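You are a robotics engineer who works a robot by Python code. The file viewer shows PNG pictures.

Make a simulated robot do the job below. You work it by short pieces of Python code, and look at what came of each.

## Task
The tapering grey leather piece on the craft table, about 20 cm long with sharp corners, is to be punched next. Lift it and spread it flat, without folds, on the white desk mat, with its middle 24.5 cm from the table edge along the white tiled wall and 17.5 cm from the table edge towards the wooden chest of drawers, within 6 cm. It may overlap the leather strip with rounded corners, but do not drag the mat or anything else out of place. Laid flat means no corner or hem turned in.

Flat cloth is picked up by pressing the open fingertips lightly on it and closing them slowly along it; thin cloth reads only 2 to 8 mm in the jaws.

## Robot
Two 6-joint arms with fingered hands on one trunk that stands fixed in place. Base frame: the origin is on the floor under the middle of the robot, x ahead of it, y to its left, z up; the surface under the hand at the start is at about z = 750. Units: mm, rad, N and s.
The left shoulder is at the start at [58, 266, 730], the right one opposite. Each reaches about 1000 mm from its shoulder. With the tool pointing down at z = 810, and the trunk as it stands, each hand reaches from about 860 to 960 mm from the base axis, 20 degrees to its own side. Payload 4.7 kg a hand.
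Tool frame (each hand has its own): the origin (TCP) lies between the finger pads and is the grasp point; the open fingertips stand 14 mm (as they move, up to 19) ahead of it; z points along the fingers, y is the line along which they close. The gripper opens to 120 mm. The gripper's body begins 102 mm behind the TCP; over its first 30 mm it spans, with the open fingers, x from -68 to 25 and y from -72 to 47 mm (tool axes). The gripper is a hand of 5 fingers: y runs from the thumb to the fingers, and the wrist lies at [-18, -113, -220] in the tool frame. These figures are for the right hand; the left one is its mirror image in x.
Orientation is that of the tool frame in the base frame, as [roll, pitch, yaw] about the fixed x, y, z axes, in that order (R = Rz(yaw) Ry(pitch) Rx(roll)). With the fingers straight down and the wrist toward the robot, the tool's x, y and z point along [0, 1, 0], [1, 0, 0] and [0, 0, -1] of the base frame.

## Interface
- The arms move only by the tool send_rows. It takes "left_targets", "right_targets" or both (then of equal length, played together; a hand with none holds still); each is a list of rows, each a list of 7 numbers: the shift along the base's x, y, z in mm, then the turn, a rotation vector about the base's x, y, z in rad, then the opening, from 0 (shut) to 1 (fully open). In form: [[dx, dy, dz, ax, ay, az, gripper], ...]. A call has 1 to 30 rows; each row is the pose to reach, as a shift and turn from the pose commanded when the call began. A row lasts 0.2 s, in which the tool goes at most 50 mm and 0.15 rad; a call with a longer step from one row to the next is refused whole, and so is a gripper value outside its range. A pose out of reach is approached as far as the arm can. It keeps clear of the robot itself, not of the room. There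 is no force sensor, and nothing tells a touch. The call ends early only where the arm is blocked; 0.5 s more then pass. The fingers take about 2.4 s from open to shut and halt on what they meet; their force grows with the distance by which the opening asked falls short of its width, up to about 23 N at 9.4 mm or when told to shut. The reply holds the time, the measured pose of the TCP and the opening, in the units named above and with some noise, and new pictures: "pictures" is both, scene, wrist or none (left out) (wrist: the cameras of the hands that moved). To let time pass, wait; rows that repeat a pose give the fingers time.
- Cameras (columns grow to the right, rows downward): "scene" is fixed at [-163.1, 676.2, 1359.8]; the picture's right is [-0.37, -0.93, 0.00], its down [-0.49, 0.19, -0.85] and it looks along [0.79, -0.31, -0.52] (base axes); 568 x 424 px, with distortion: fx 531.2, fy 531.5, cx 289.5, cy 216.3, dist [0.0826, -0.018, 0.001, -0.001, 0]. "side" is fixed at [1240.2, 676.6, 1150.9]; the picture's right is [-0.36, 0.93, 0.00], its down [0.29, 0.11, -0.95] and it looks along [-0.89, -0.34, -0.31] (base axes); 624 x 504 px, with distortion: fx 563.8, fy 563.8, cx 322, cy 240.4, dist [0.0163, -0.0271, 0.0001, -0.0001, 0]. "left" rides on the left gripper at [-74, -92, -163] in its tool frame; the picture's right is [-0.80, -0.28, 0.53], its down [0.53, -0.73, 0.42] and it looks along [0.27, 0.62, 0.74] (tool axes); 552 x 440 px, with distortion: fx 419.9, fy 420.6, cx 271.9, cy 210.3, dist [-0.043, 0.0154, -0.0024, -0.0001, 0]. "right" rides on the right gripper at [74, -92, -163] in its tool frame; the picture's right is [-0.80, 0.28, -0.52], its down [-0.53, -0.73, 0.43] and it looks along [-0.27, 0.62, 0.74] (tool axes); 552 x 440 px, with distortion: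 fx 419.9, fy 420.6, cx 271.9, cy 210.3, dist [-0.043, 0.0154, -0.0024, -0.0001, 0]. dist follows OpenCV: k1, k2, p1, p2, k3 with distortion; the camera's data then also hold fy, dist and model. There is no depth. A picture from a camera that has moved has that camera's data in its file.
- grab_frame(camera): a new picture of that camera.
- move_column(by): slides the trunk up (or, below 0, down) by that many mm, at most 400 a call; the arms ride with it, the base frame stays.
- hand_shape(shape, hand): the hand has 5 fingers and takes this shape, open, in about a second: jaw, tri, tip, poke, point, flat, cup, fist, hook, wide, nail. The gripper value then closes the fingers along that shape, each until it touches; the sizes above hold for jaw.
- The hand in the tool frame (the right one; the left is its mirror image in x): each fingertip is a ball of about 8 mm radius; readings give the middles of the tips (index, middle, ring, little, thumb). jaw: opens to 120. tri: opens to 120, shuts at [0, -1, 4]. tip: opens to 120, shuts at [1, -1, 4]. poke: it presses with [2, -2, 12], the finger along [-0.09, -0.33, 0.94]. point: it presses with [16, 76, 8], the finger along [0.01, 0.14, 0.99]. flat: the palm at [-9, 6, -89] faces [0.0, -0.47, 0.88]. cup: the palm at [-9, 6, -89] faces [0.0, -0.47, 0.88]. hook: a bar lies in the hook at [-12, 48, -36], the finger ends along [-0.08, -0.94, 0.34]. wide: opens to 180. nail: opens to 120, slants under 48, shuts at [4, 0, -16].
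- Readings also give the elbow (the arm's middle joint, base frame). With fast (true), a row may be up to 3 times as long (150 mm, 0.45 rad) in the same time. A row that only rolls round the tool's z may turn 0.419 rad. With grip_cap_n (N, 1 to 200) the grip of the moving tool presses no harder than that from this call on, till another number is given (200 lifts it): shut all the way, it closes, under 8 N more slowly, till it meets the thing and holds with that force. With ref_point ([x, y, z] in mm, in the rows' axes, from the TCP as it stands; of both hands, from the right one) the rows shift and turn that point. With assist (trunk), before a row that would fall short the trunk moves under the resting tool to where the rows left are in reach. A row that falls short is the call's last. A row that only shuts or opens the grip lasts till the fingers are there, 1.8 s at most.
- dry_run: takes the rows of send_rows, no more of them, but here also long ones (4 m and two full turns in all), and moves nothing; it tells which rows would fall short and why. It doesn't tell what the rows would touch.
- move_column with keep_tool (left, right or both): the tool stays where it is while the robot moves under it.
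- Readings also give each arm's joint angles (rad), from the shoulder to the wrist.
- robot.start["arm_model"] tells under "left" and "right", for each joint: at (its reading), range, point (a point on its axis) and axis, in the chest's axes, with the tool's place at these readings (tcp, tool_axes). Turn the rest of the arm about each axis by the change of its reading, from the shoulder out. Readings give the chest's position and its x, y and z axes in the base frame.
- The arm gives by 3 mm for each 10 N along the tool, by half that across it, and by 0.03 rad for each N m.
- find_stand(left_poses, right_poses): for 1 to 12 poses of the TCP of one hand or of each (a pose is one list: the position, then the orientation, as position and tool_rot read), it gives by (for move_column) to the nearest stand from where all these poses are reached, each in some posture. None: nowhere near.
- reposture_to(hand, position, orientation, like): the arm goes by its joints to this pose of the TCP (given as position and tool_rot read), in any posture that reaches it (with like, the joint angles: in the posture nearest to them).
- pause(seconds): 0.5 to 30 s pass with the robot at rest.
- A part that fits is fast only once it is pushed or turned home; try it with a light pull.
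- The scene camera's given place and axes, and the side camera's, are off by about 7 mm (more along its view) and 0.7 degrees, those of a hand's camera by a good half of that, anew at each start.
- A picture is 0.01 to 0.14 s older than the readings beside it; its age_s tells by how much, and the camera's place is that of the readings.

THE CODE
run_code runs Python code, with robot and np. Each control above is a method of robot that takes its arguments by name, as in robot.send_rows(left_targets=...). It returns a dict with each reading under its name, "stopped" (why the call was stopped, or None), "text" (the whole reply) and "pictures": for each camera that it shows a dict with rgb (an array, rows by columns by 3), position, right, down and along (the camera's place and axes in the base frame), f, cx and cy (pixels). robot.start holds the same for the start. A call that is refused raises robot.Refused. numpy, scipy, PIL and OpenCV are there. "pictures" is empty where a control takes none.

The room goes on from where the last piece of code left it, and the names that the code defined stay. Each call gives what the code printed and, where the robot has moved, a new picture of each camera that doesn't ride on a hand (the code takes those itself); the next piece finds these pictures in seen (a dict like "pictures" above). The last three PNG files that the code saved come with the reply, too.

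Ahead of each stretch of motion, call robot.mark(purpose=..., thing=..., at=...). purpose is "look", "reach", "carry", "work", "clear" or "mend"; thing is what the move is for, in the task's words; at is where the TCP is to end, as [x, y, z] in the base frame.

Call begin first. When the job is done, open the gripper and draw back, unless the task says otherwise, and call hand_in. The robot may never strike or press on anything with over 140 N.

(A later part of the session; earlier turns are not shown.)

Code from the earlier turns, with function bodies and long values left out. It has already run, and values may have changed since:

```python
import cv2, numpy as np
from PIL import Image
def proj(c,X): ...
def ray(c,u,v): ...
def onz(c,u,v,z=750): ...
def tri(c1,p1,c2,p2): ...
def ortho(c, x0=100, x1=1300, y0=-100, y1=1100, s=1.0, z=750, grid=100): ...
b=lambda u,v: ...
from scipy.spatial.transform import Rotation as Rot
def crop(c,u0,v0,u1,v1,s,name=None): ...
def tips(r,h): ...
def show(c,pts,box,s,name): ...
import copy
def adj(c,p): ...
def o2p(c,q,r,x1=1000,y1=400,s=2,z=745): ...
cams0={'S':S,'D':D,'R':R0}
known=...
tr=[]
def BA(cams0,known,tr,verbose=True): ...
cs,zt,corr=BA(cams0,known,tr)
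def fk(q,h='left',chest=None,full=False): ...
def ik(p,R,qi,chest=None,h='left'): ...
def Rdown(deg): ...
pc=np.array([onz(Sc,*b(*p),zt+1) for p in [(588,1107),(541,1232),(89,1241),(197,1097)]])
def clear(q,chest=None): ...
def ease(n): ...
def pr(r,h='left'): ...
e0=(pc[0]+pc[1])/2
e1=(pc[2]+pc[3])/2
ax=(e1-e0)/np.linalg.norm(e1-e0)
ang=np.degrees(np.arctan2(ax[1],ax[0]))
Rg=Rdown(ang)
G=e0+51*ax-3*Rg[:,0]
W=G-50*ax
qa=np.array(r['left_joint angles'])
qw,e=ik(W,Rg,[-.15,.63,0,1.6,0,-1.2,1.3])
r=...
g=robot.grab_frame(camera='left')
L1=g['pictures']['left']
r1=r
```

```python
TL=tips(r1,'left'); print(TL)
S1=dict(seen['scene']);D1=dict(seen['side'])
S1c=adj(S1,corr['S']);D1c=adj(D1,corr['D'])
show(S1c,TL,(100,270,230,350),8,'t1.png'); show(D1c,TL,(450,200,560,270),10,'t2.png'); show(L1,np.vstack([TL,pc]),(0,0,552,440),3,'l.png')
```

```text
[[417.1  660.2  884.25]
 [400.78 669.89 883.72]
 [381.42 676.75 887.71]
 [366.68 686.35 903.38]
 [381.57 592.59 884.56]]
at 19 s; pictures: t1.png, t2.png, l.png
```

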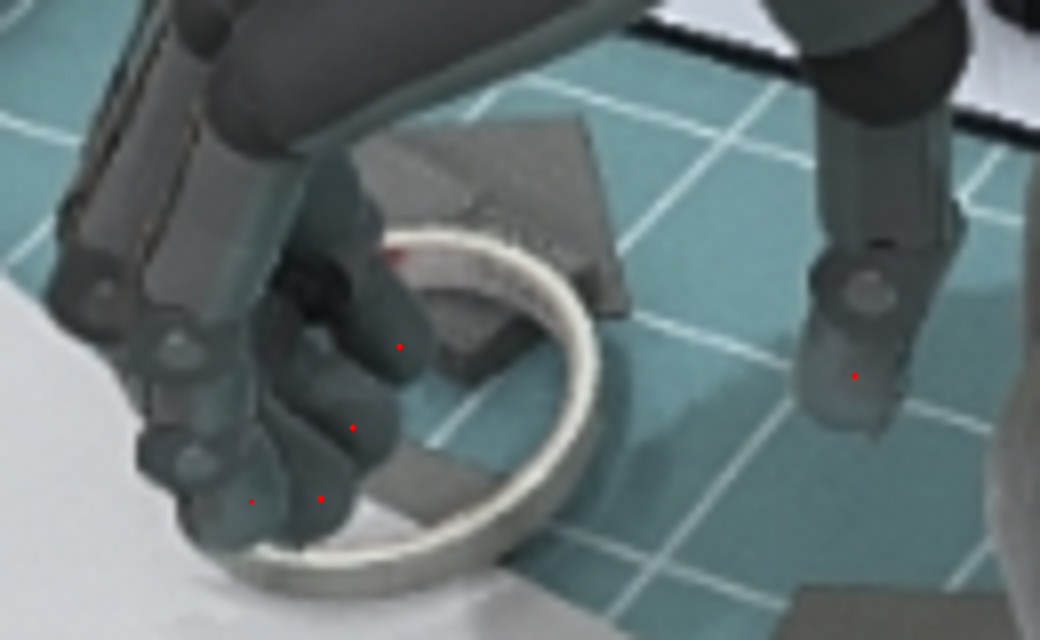

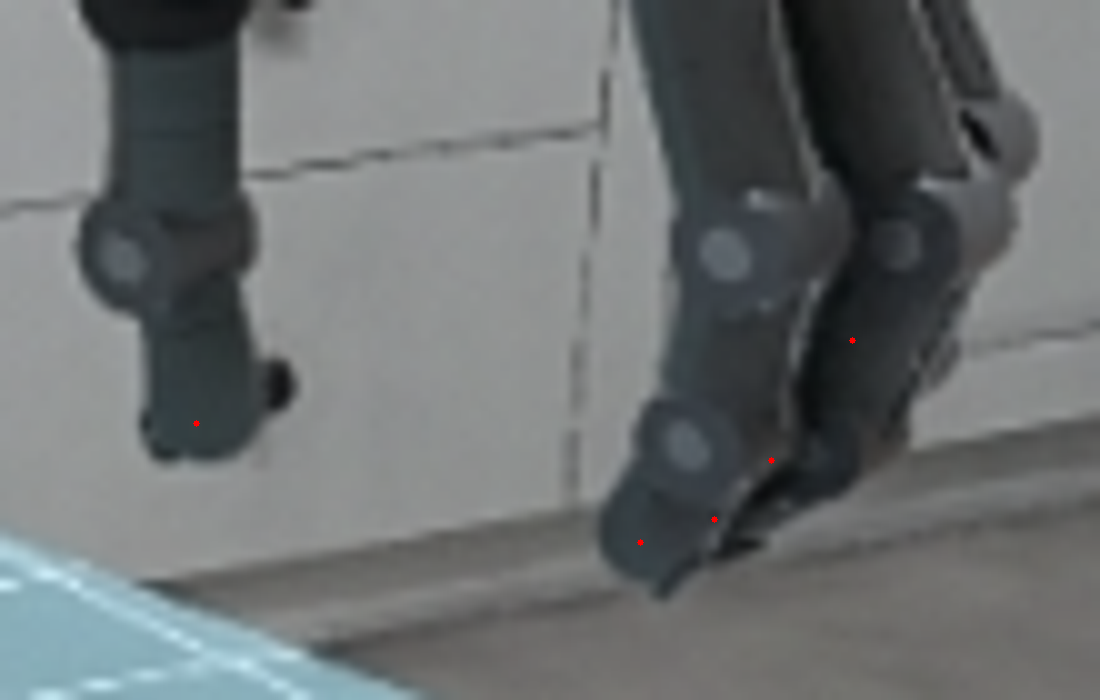

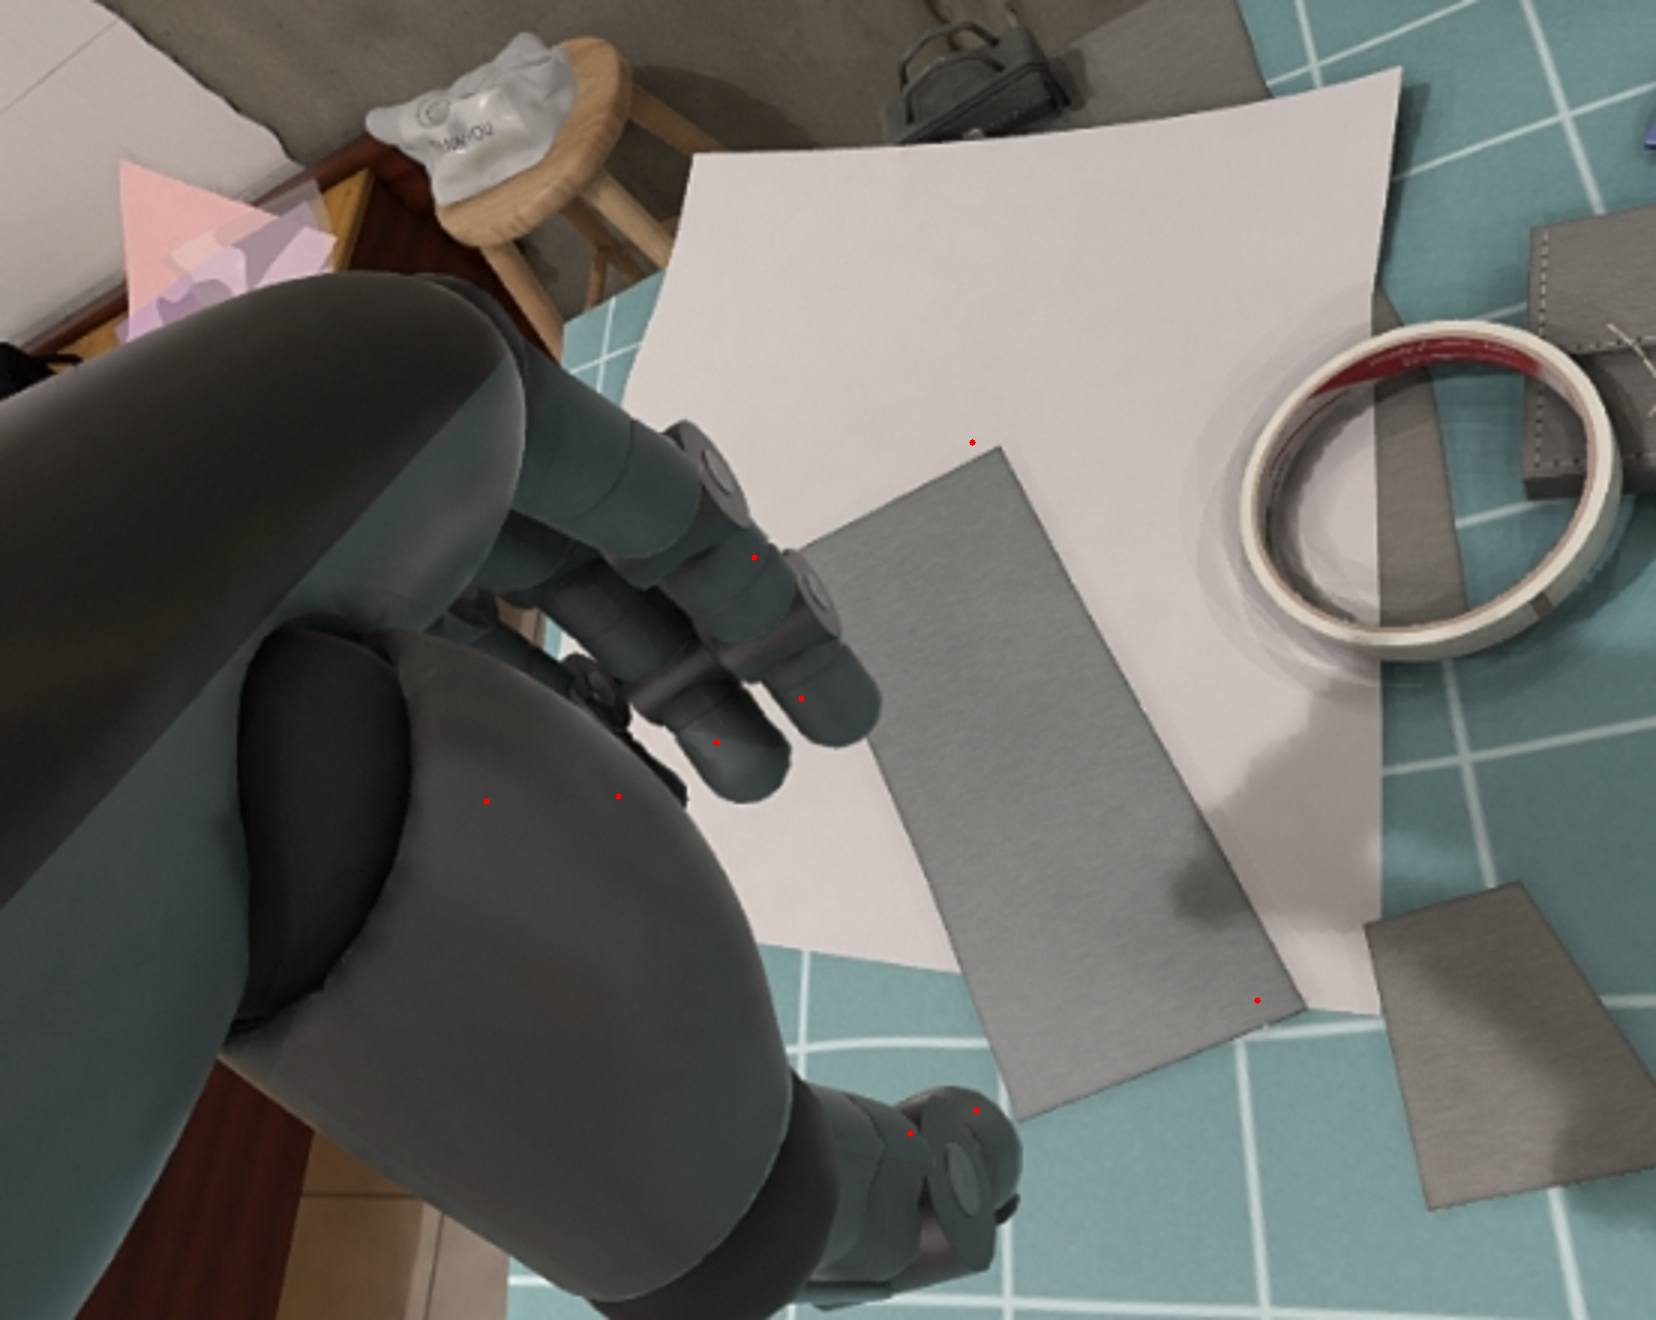

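```python
cams0['L']=L1
def cp(x,y,u0,v0,s): return (u0+x/s-.5,v0+y/s-.5)
known2=known+[('L',TL[0],b(836,703)),('L',TL[1],b(746,760)),('L',TL[4],b(960,1150)),
 ('S',TL[4],cp(850,380,100,270,8)),('S',TL[0],cp(392,342,100,270,8)),('S',TL[1],cp(355,428,100,270,8)),('S',TL[2],cp(312,497,100,270,8)),
 ('D',TL[4],cp(203,408,450,200,10)),('D',TL[0],cp(652,533,450,200,10))]
tr2=copy.deepcopy(tr)
tr2[12]['L']=b(1307,1008); tr2[13]['L']=b(1023,1121); tr2[14]['L']=b(1001,446); tr2[16]['L']=b(1427,1211)
tr2.append({'S':b(576,1076),'L':b(1365,926)}); tr2.append({'S':b(600,1030),'L':b(1520,881)})
cs,zt,corr=BA(cams0,known2,tr2)
Sc,Dc,Lc=cs['S'],cs['D'],cs['L']
pcS=np.array([onz(Sc,*b(*p),zt) for p in [(588,1107),(541,1232),(89,1241),(197,1097)]]); print(pcS)
print(np.array([onz(Lc,*b(*p),zt) for p in [(1307,1008),(1023,1121),(1001,446)]]))
for t in tr2[10:]:
    if 'L' in t: print(tri(Sc,t['S'],Lc,t['L']), tri(Dc,t['D'],Lc,t['L']) if 'D' in t else '')
    else: print(tri(Sc,t['S'],Dc,t['D']))
Rl1=Rot.from_euler('xyz',r1['left_tool_rot']).as_matrix()
Lcorr_t=Rl1.T@corr['L'][:3]; Lcorr_r=Rl1.T@corr['L'][3:]
def fixL(c,r):
    R=Rot.from_euler('xyz',r['left_tool_rot']).as_matrix(); return adj(c,np.r_[R@Lcorr_t,R@Lcorr_r])
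Image.fromarray(np.hstack([ortho(Sc,300,600,520,880,2.4,zt,50),ortho(Lc,300,600,520,880,2.4,zt,50)])).save('o_cmp.png')
```

```text
z 751.1170699081727 +- 0.7136938961564545 cost 22.97927697156488 max 2.187630237590835
[[ 9.51 -0.25 -7.18  0.   -0.01  0.01]
 [ 3.54  1.27  3.98 -0.01  0.   -0.  ]
 [ 0.42  4.41 -2.24  0.    0.    0.  ]
 [-3.07  7.22 -0.76  0.    0.   -0.  ]]
[[427.76 608.42 751.12]
 [362.58 643.56 751.12]
 [434.84 830.82 751.12]
 [507.35 785.85 751.12]]
[[427.85 608.63 751.12]
 [363.33 642.75 751.12]
 [506.11 785.7  751.12]]
(array([598.11,  82.22, 751.52]), [np.float64(0.04579111269172783), np.float64(0.04579111269176286)])
(array([379.9 , 301.01, 751.34]), [np.float64(0.03129699027053527), np.float64(0.031296990270642644)])
(array([427.81, 608.51, 751.14]), [np.float64(0.10933620941452496), np.float64(0.1093362094145828)]) (array([427.73, 609.33, 750.73]), [np.float64(0.5766665778452837), np.float64(0.5766665778452786)])
(array([363.22, 643.33, 750.22]), [np.float64(0.21460641462467545), np.float64(0.2146064146245875)]) (array([363.56, 641.99, 751.21]), [np.float64(0.68235574676949), np.float64(0.6823557467692537)])
(array([506.15, 785.48, 751.83]), [np.float64(0.3479013657501535), np.float64(0.3479013657499853)]) (array([506.02, 785.4 , 751.46]), [np.float64(0.002902485682059218), np.float64(0.002902485682190029)])
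(array([454.01, 536.31, 750.56]), [np.float64(0.25086497650671863), np.float64(0.2508649765068274)])
(array([410.85, 565.44, 751.55]), [np.float64(0.2753837512178463), np.float64(0.27538375121791925)]) (array([410.77, 566.39, 750.46]), [np.float64(0.5323245816022365), np.float64(0.5323245816024009)])
(array([587.07, 434.99, 752.38]), [np.float64(0.14931272453309577), np.float64(0.1493127245329912)])
(array([641.56, 603.61, 750.67]), [np.float64(0.004233580415745063), np.float64(0.0042335804158290975)])
(array([450.34, 609.89, 751.17]), [np.float64(0.15200089695583208), np.float64(0.15200089695610774)]) 
(array([478.01, 591.31, 750.58]), [np.float64(0.18587935582694398), np.float64(0.1858793558269172)])
at 19 s; pictures: o_cmp.png
```

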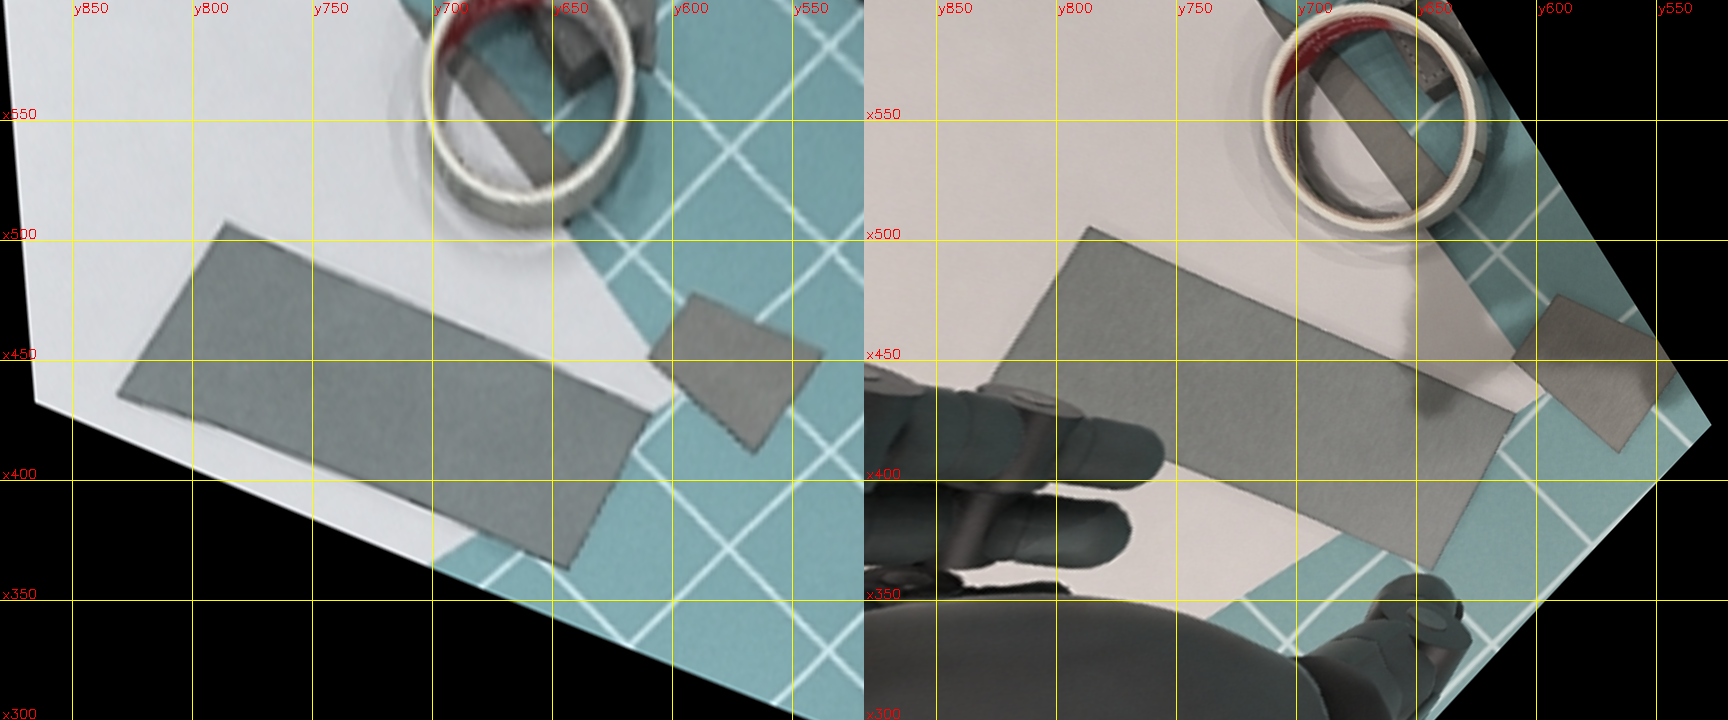

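```python
pc=np.array([[427.8,608.6,751.5],[363.2,643,751.5],[434.5,830.8,751.5],[506.3,785.6,751.5]])
e0=(pc[0]+pc[1])/2; e1=(pc[2]+pc[3])/2
cmd={'p':W.copy(),'R':Rg.copy(),'g':.5}
def mk(path):
    return [[*map(float,np.array(p)-cmd['p']),*map(float,Rot.from_matrix(R@cmd['R'].T).as_rotvec()),float(g)] for p,R,g in path]
def go(path,pictures='wrist',**kw):
    r=robot.send_rows(left_targets=mk(path),pictures=pictures,**kw)
    cmd.update(p=np.array(path[-1][0],float),R=path[-1][1].copy(),g=path[-1][2])
    print('t',r['time_s'],'stop',r['stopped'],'cmd',cmd['p'],'err',np.array(r['left_position'])-cmd['p'],'rot err',(Rot.from_euler('xyz',r['left_tool_rot'])*Rot.from_matrix(cmd['R']).inv()).as_rotvec()*1000,'w',r['left_width'],'\n   tips',r['left_fingertips'])
    return r
def bez(P_,n,e=ease):
    P_=[np.array(p,float) for p in P_]; out=[]
    for t in e(n):
        Q=P_
        while len(Q)>1: Q=[a*(1-t)+c*t for a,c in zip(Q[:-1],Q[1:])]
        out.append(Q[0])
    return out
G=e0+51*ax-3*Rg[:,0]; G[2]=769; print(G)
path=[(p,Rg,.5) for p in bez([W,[G[0],G[1],850],G],8)]
r=go(path)
crop(r['pictures']['left'],0,0,552,440,2,'l.png')
```

```text
[417.93 671.7  769.  ]
t 20.5 stop None cmd [417.93 671.7  769.  ] err [ 0.07 -0.3  -0.1 ] rot err [-3.31  1.39 -3.75] w 59.3 
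   tips [[-6.6, 37.4, 4.3], [12.2, 40.0, 4.8], [32.7, 38.8, 0.8], [50.0, 41.9, -14.9], [-0.1, -38.7, 4.1]]
at 21 s; pictures: scene, side, l.png
```

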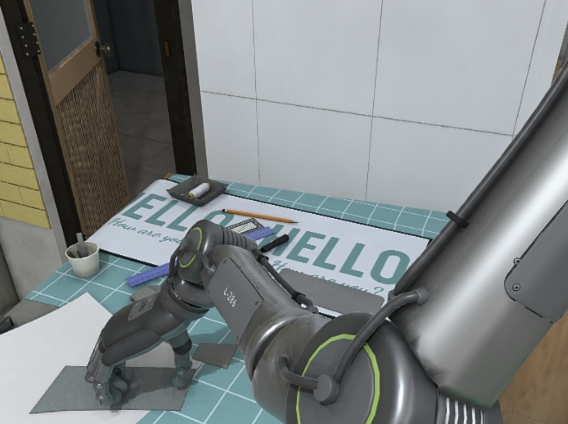

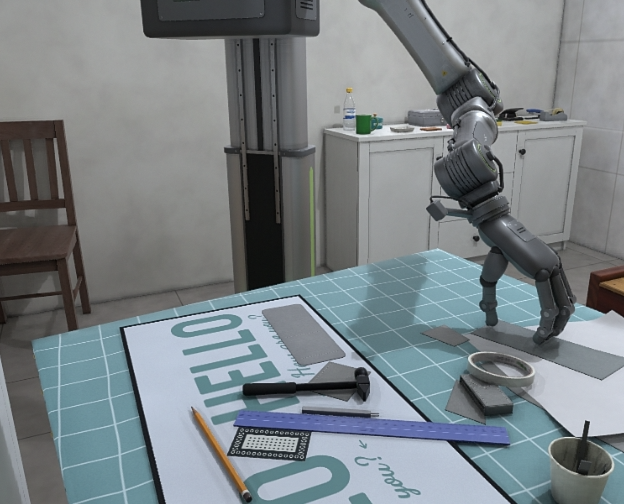

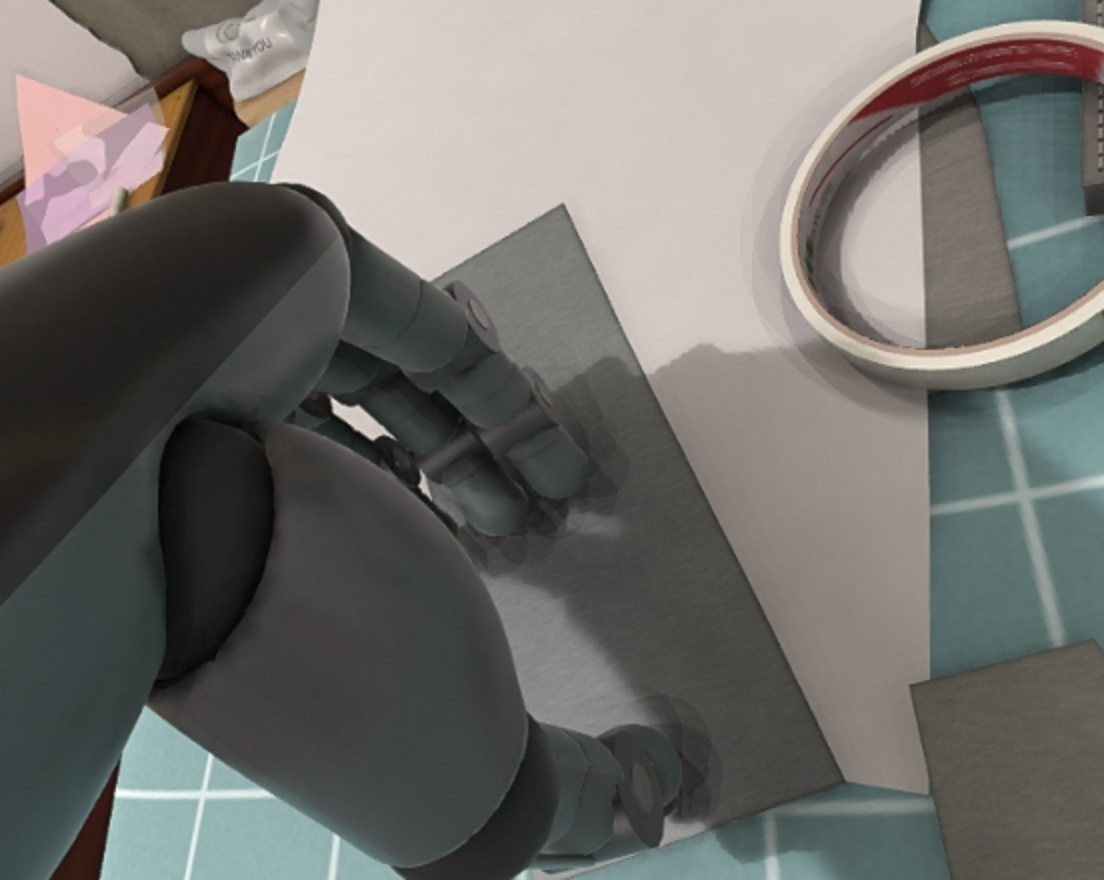

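```python
r=go([([G[0],G[1],z],Rg,.5) for z in (766,764)])
crop(r['pictures']['left'],150,150,450,440,4,'l.png')
```

```text
t 21.3 stop None cmd [417.93 671.7  764.  ] err [-0.33 -0.4   1.2 ] rot err [ 1.08 -1.54 -2.75] w 59.3 
   tips [[-6.6, 37.4, 4.3], [12.9, 37.9, 5.4], [32.7, 38.8, 0.8], [50.0, 41.9, -14.9], [-0.1, -38.7, 4.1]]
at 21 s; pictures: scene, side, l.png
```

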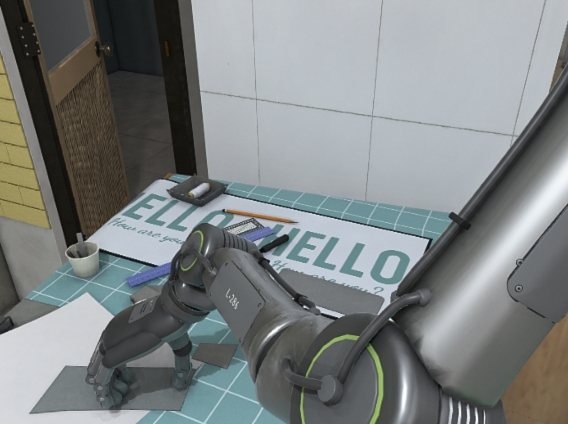

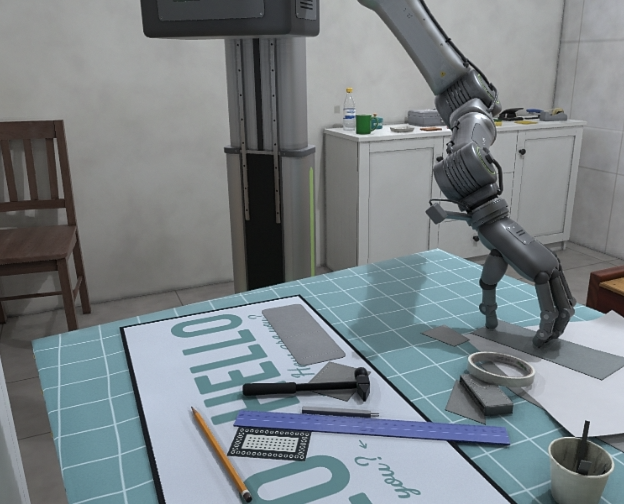

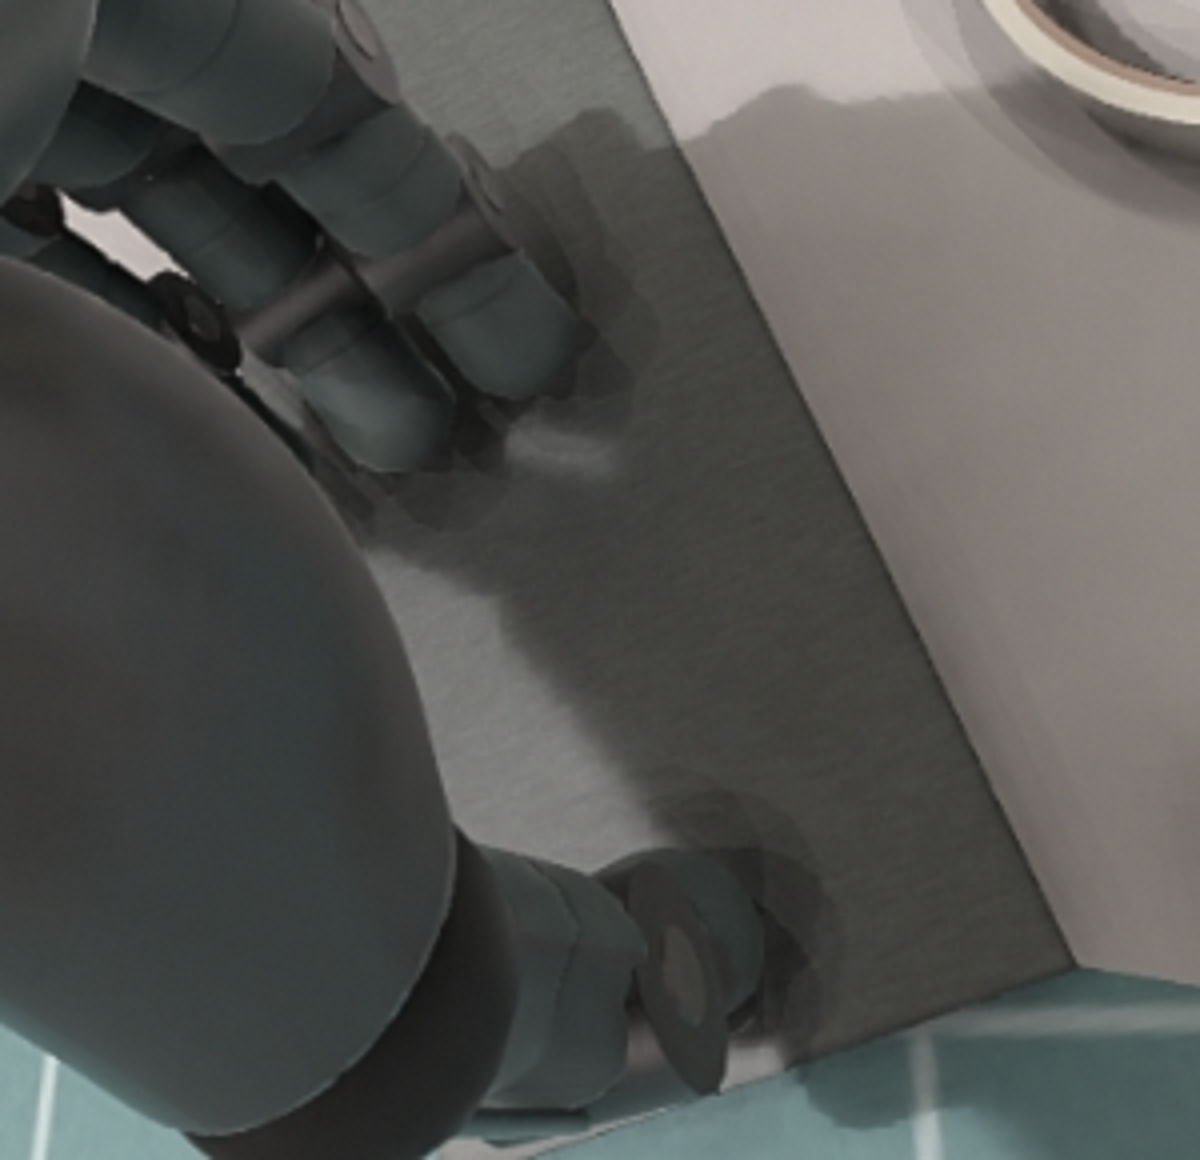

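```python
robot.mark(purpose='reach',thing='tapering grey leather piece',at=[float(G[0]),float(G[1]),762.5])
path=[([G[0],G[1],762.5],Rg,.5)]+[([G[0],G[1],762.5],Rg,g) for g in np.linspace(.5,.25,8)[1:]]
r=go(path)
crop(r['pictures']['left'],150,100,500,440,3,'l.png')
g=robot.grab_frame(camera='side'); crop(g['pictures']['side'],430,270,624,400,6,'s.png')
```

```text
t 23.8 stop None cmd [417.93 671.7  762.5 ] err [ 1.97 -1.9   2.  ] rot err [ 3.07 -4.55 -4.74] w 24.0 
   tips [[-6.6, 18.5, 3.7], [12.3, 20.8, 4.0], [31.5, 17.4, 0.4], [50.2, 20.7, -15.4], [0.0, -17.0, 2.9]]
at 24 s; pictures: scene, side, l.png, s.png
```

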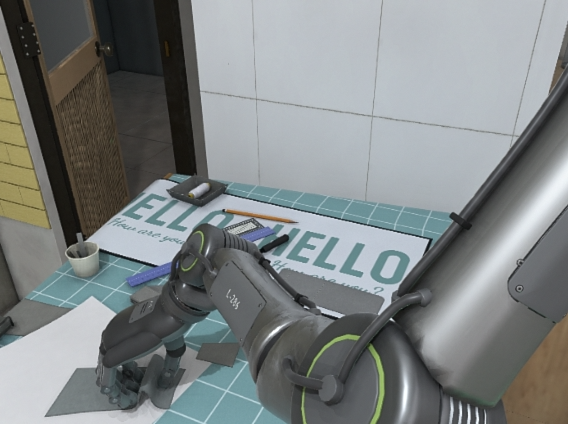

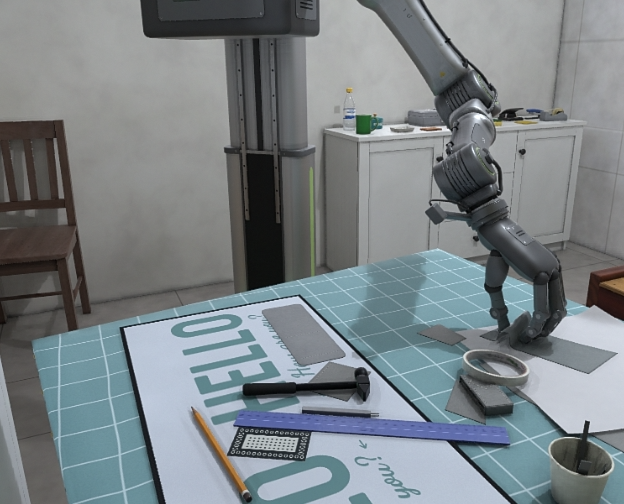

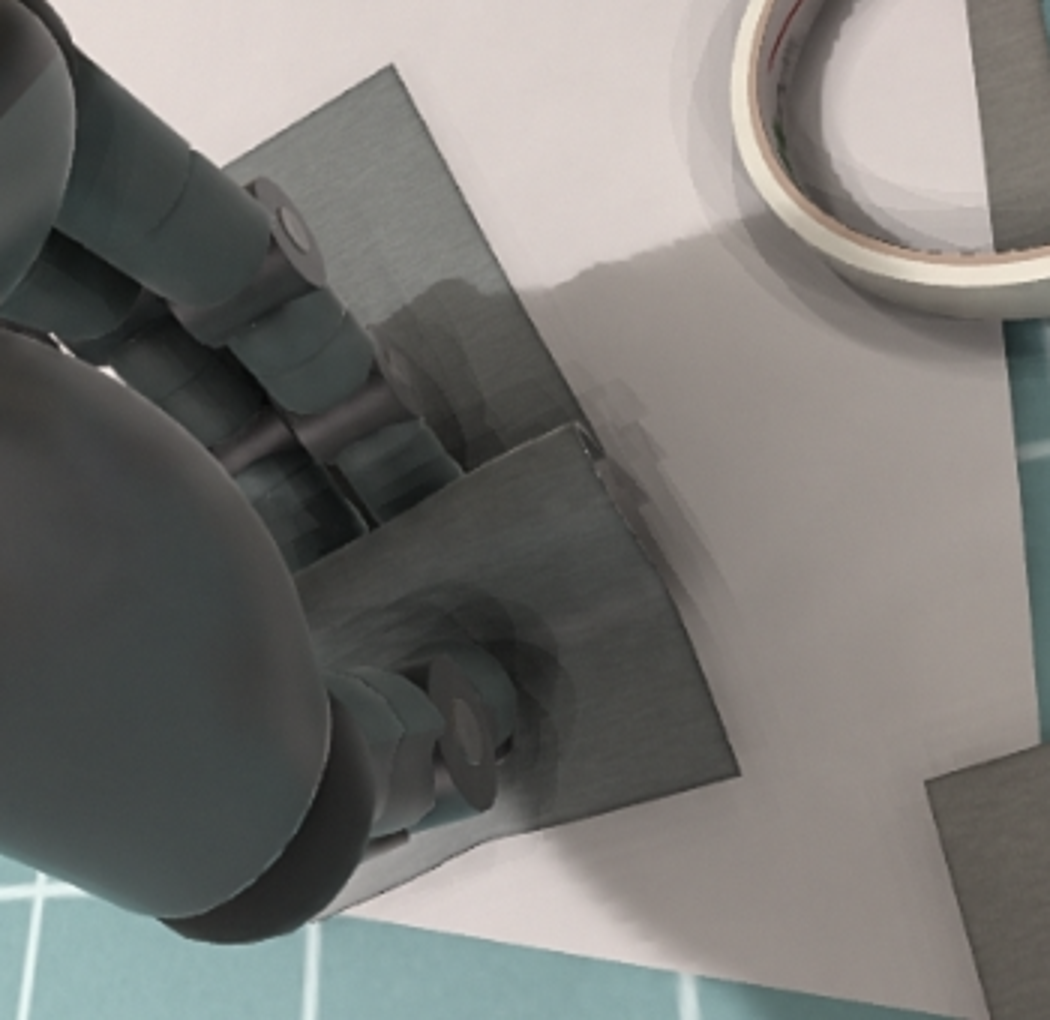

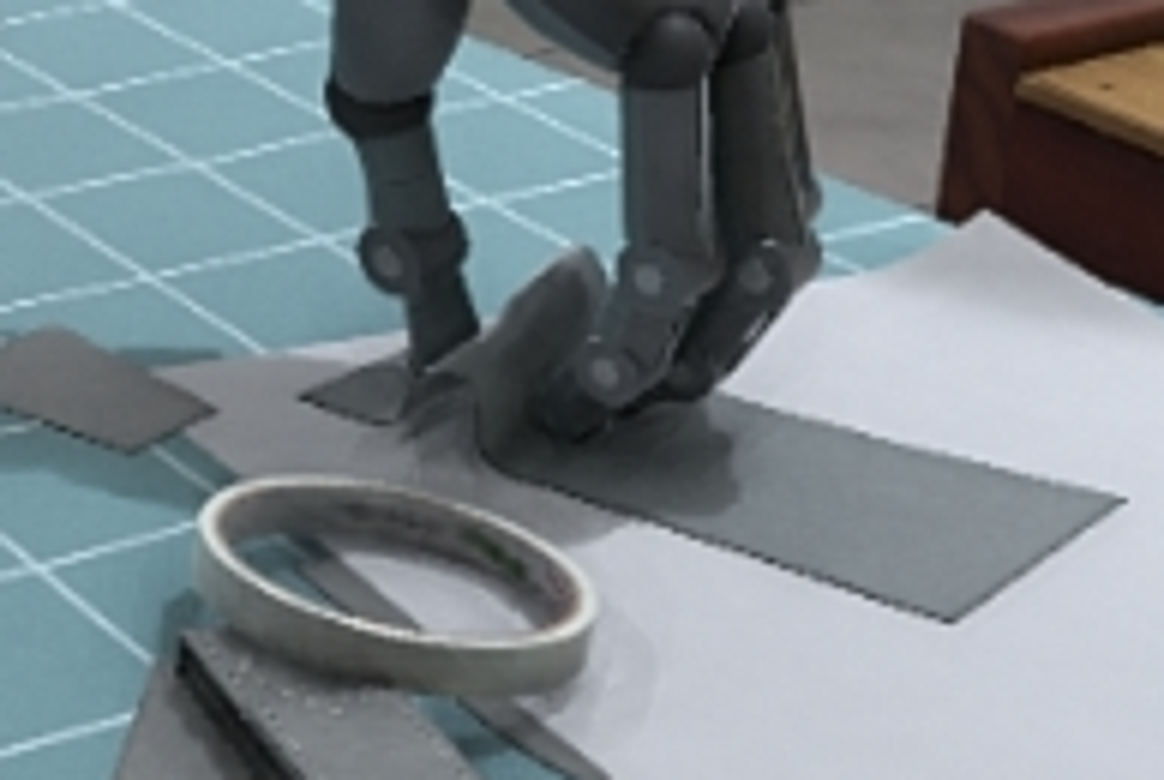

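```python
S2=adj(seen['scene'],corr['S']); D2=adj(seen['side'],corr['D']); L2=fixL(r['pictures']['left'],r)
Image.fromarray(np.hstack([ortho(Sc,300,720,500,880,2.2,zt,50),ortho(S2,300,720,500,880,2.2,zt,50)])).save('o_cmp.png')
Image.fromarray(np.hstack([ortho(Dc,240,720,500,880,2.2,zt,50),ortho(D2,240,720,500,880,2.2,zt,50)])).save('o_cmp2.png')
```

```text
at 24 s; pictures: o_cmp.png, o_cmp2.png
```

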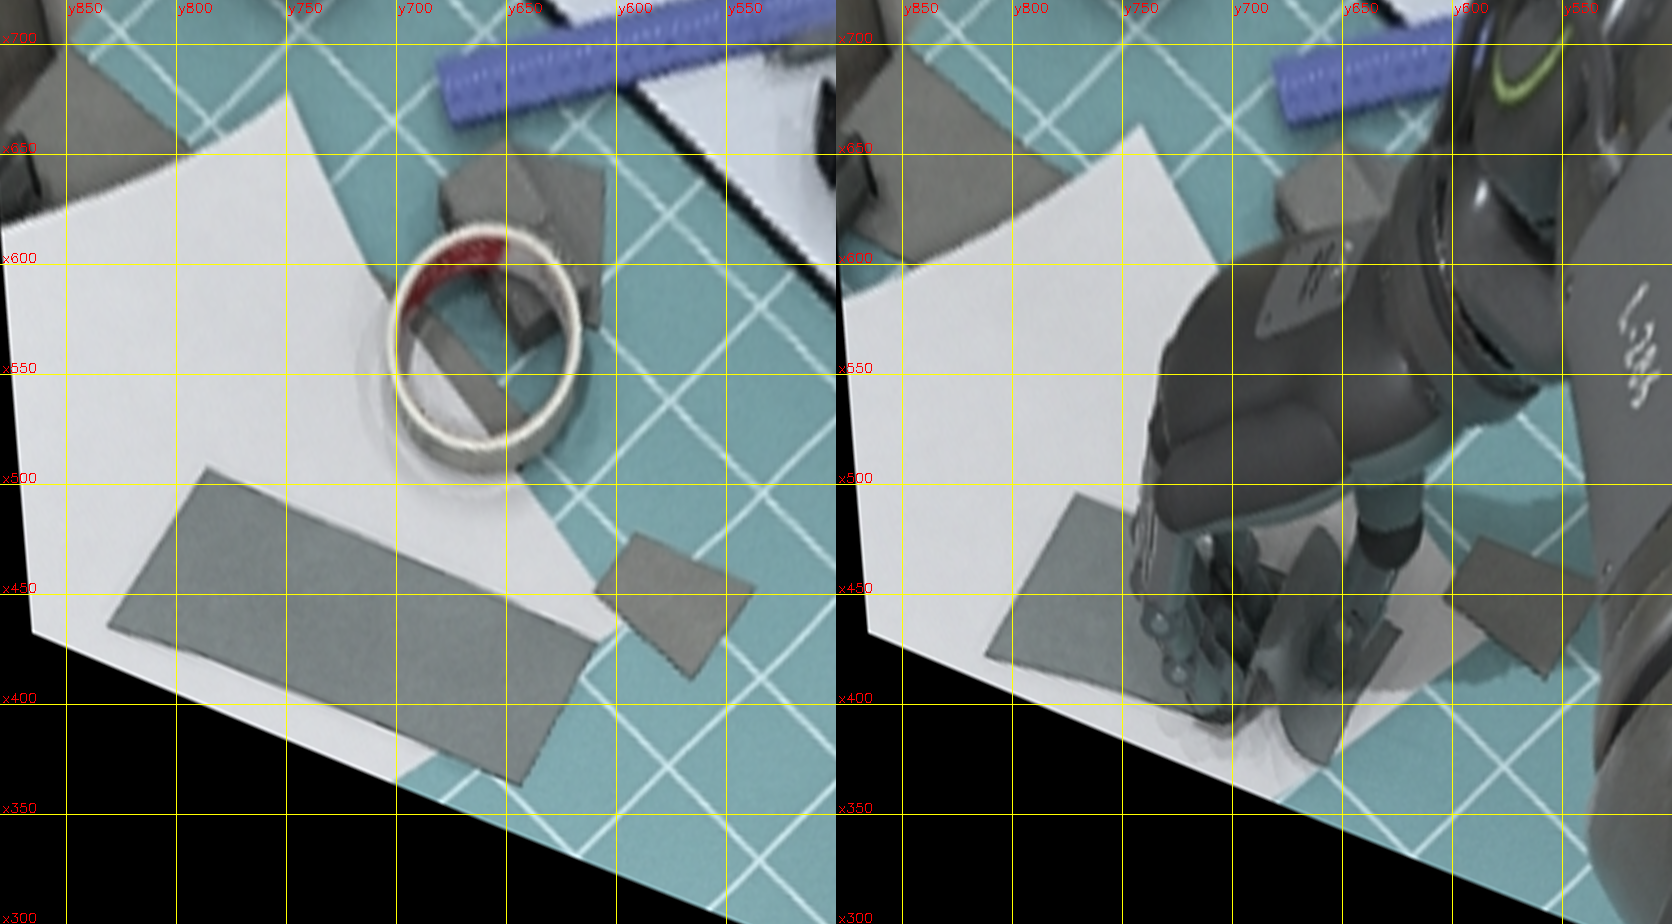

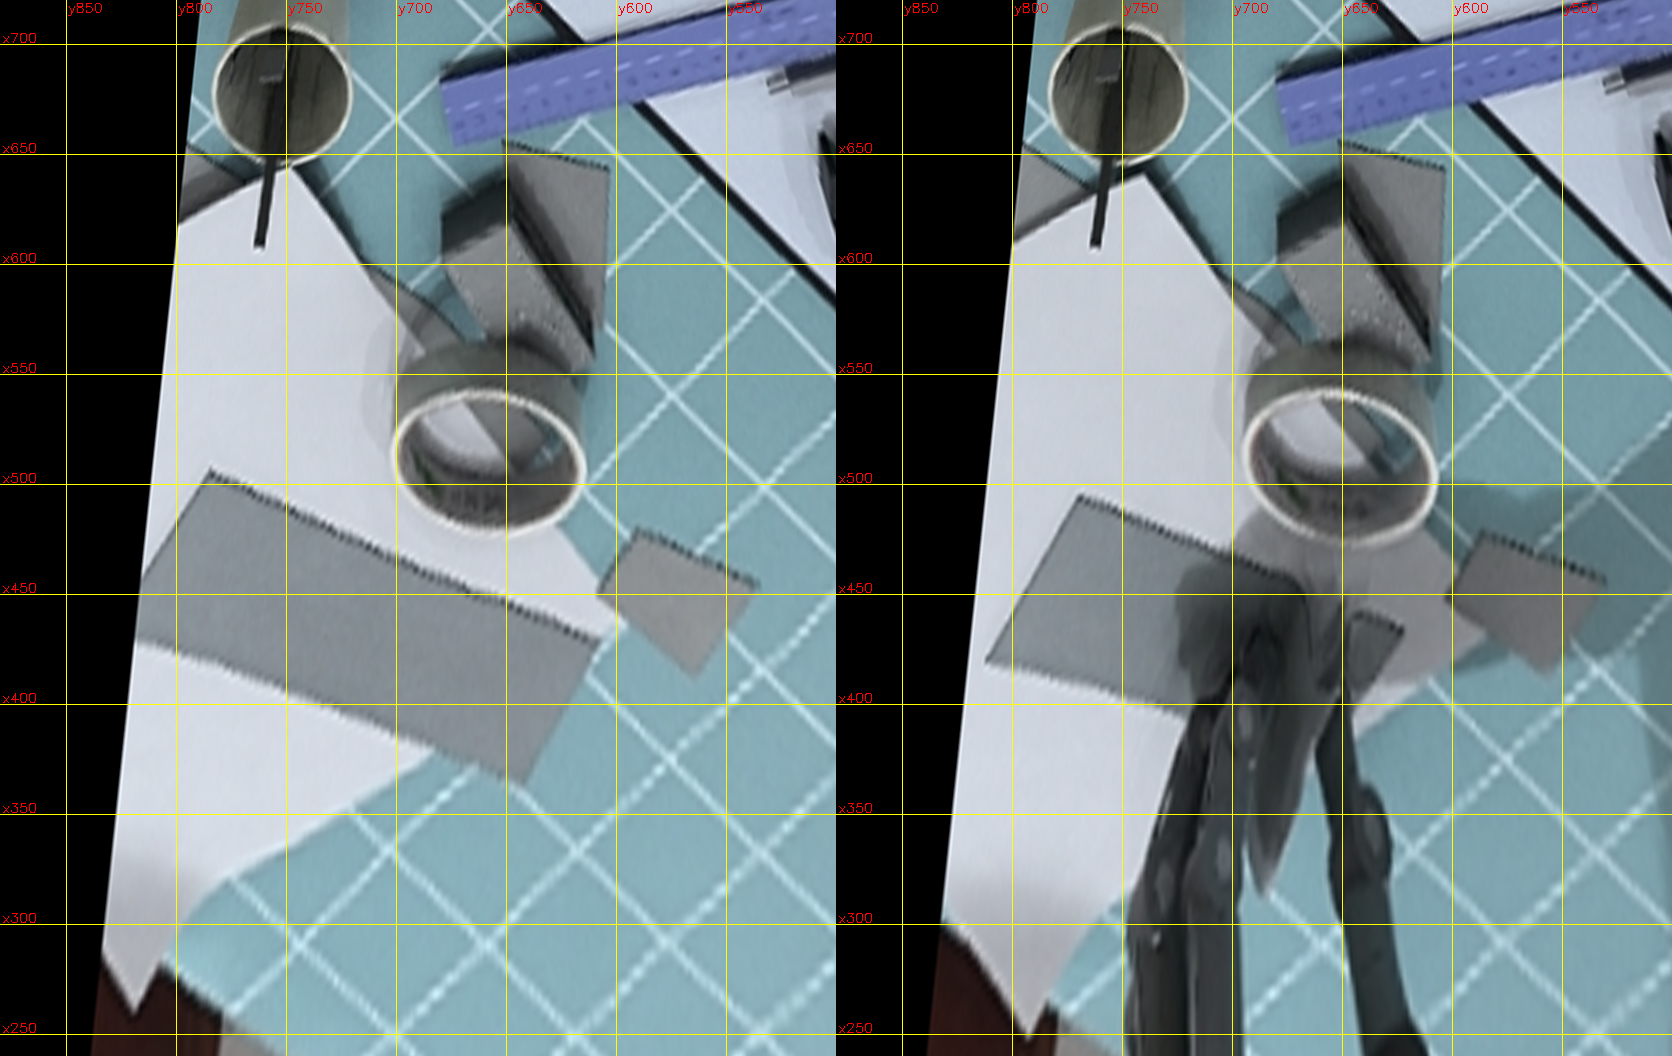

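```python
G2=G+10*ax; G2[2]=763.5
p_=cmd['p'].copy()
path=[(p_+(G2-p_)*f,Rg,.25*(1-f)) for f in np.linspace(0,1,7)[1:]]+[(G2,Rg,0)]*2
r=go(path)
crop(r['pictures']['left'],150,100,500,440,3,'l.png')
g=robot.grab_frame(camera='side'); crop(g['pictures']['side'],430,270,624,400,6,'s.png')
```

```text
t 26.2 stop None cmd [421.79 680.93 763.5 ] err [ 0.81 -2.13  2.6 ] rot err [-2.49 -4.38 -5.75] w 8.7 
   tips [[-7.0, 13.5, 4.0], [13.4, 10.5, 3.5], [32.1, 9.0, -0.9], [50.2, 11.8, -15.2], [-1.1, -3.1, 0.7]]
at 26 s; pictures: scene, side, l.png, s.png
```

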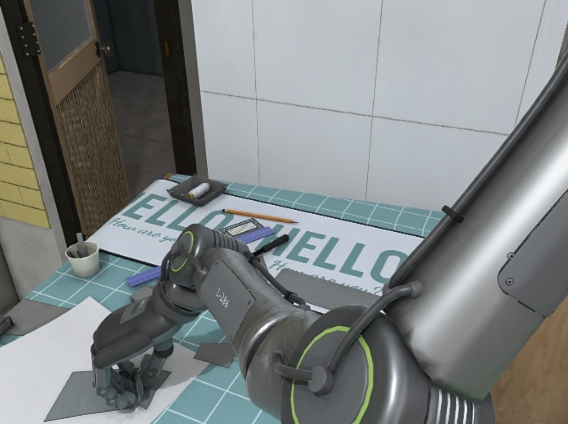

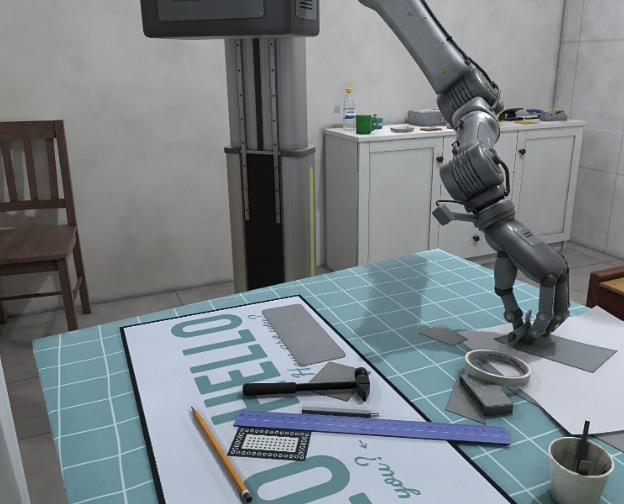

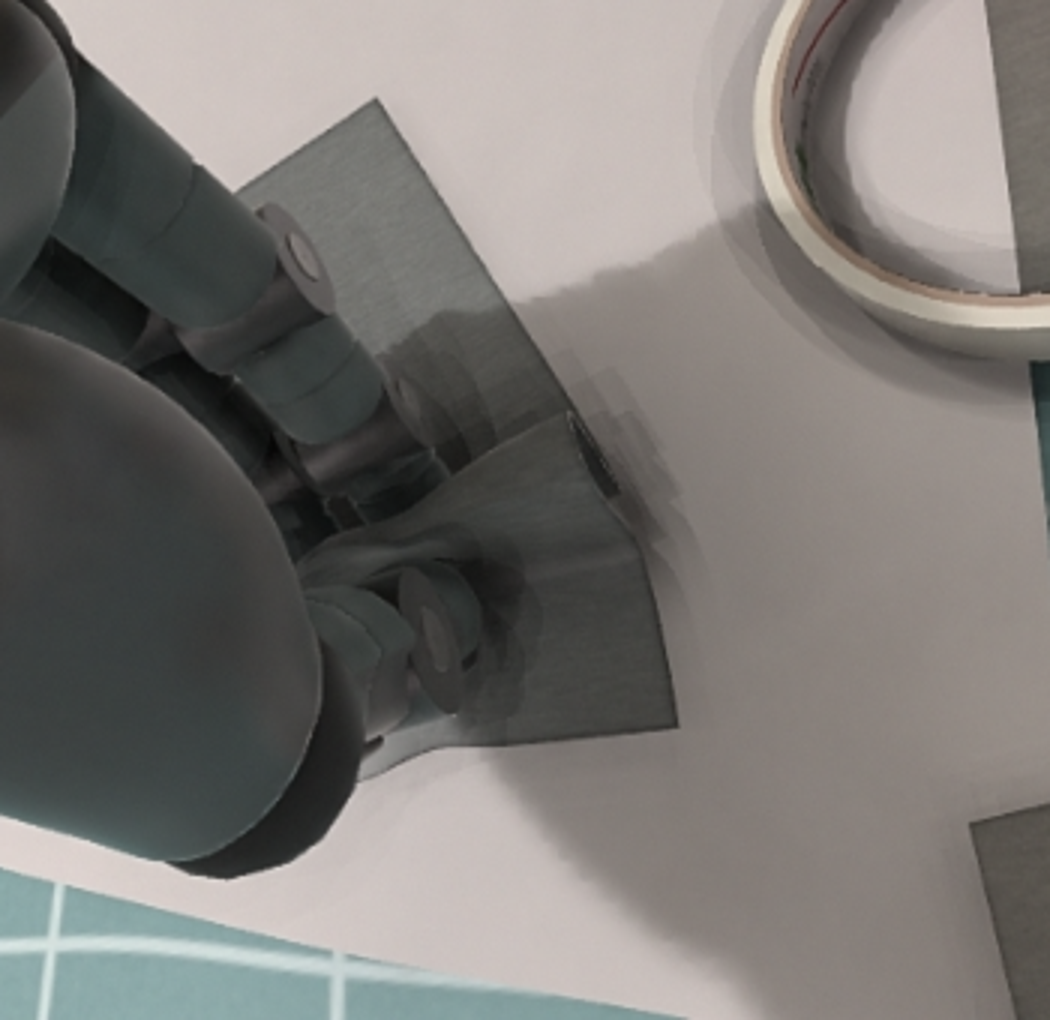

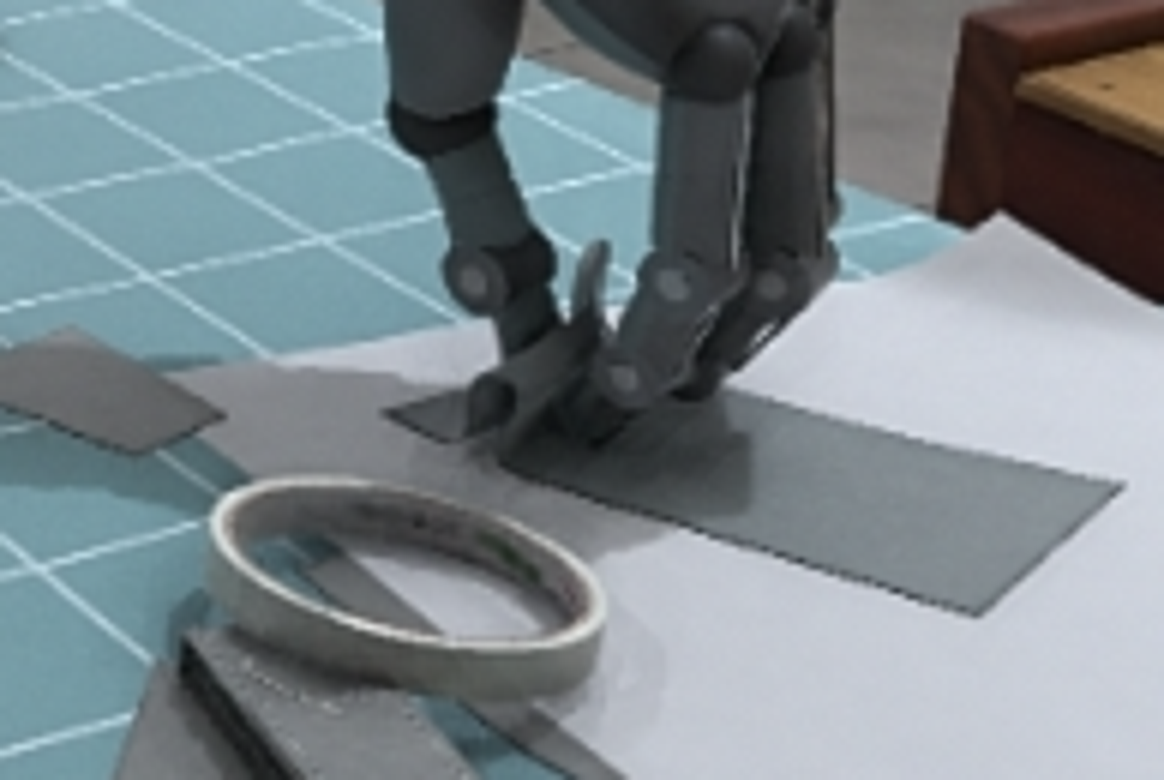

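```python
robot.mark(purpose='carry',thing='tapering grey leather piece',at=[float(G2[0]),float(G2[1]),915])
H=G2.copy(); H[2]=915
r=go([(p,Rg,0) for p in bez([G2,H],10)])
crop(r['pictures']['left'],0,0,552,440,2,'l.png')
g=robot.grab_frame(camera='side'); crop(g['pictures']['side'],430,170,624,400,5,'s.png')
g=robot.grab_frame(camera='scene'); crop(g['pictures']['scene'],30,230,260,424,5,'c.png')
```

```text
t 28.8 stop None cmd [421.79 680.93 915.  ] err [-1.79 -0.33 -0.9 ] rot err [-2.39  1.01 -4.75] w 7.5 
   tips [[-8.0, 13.3, 4.6], [13.6, 10.0, 1.7], [32.1, 7.4, -0.1], [50.8, 10.6, -15.4], [-1.3, -2.9, 0.9]]
at 29 s; pictures: scene, side, l.png, s.png, c.png
```

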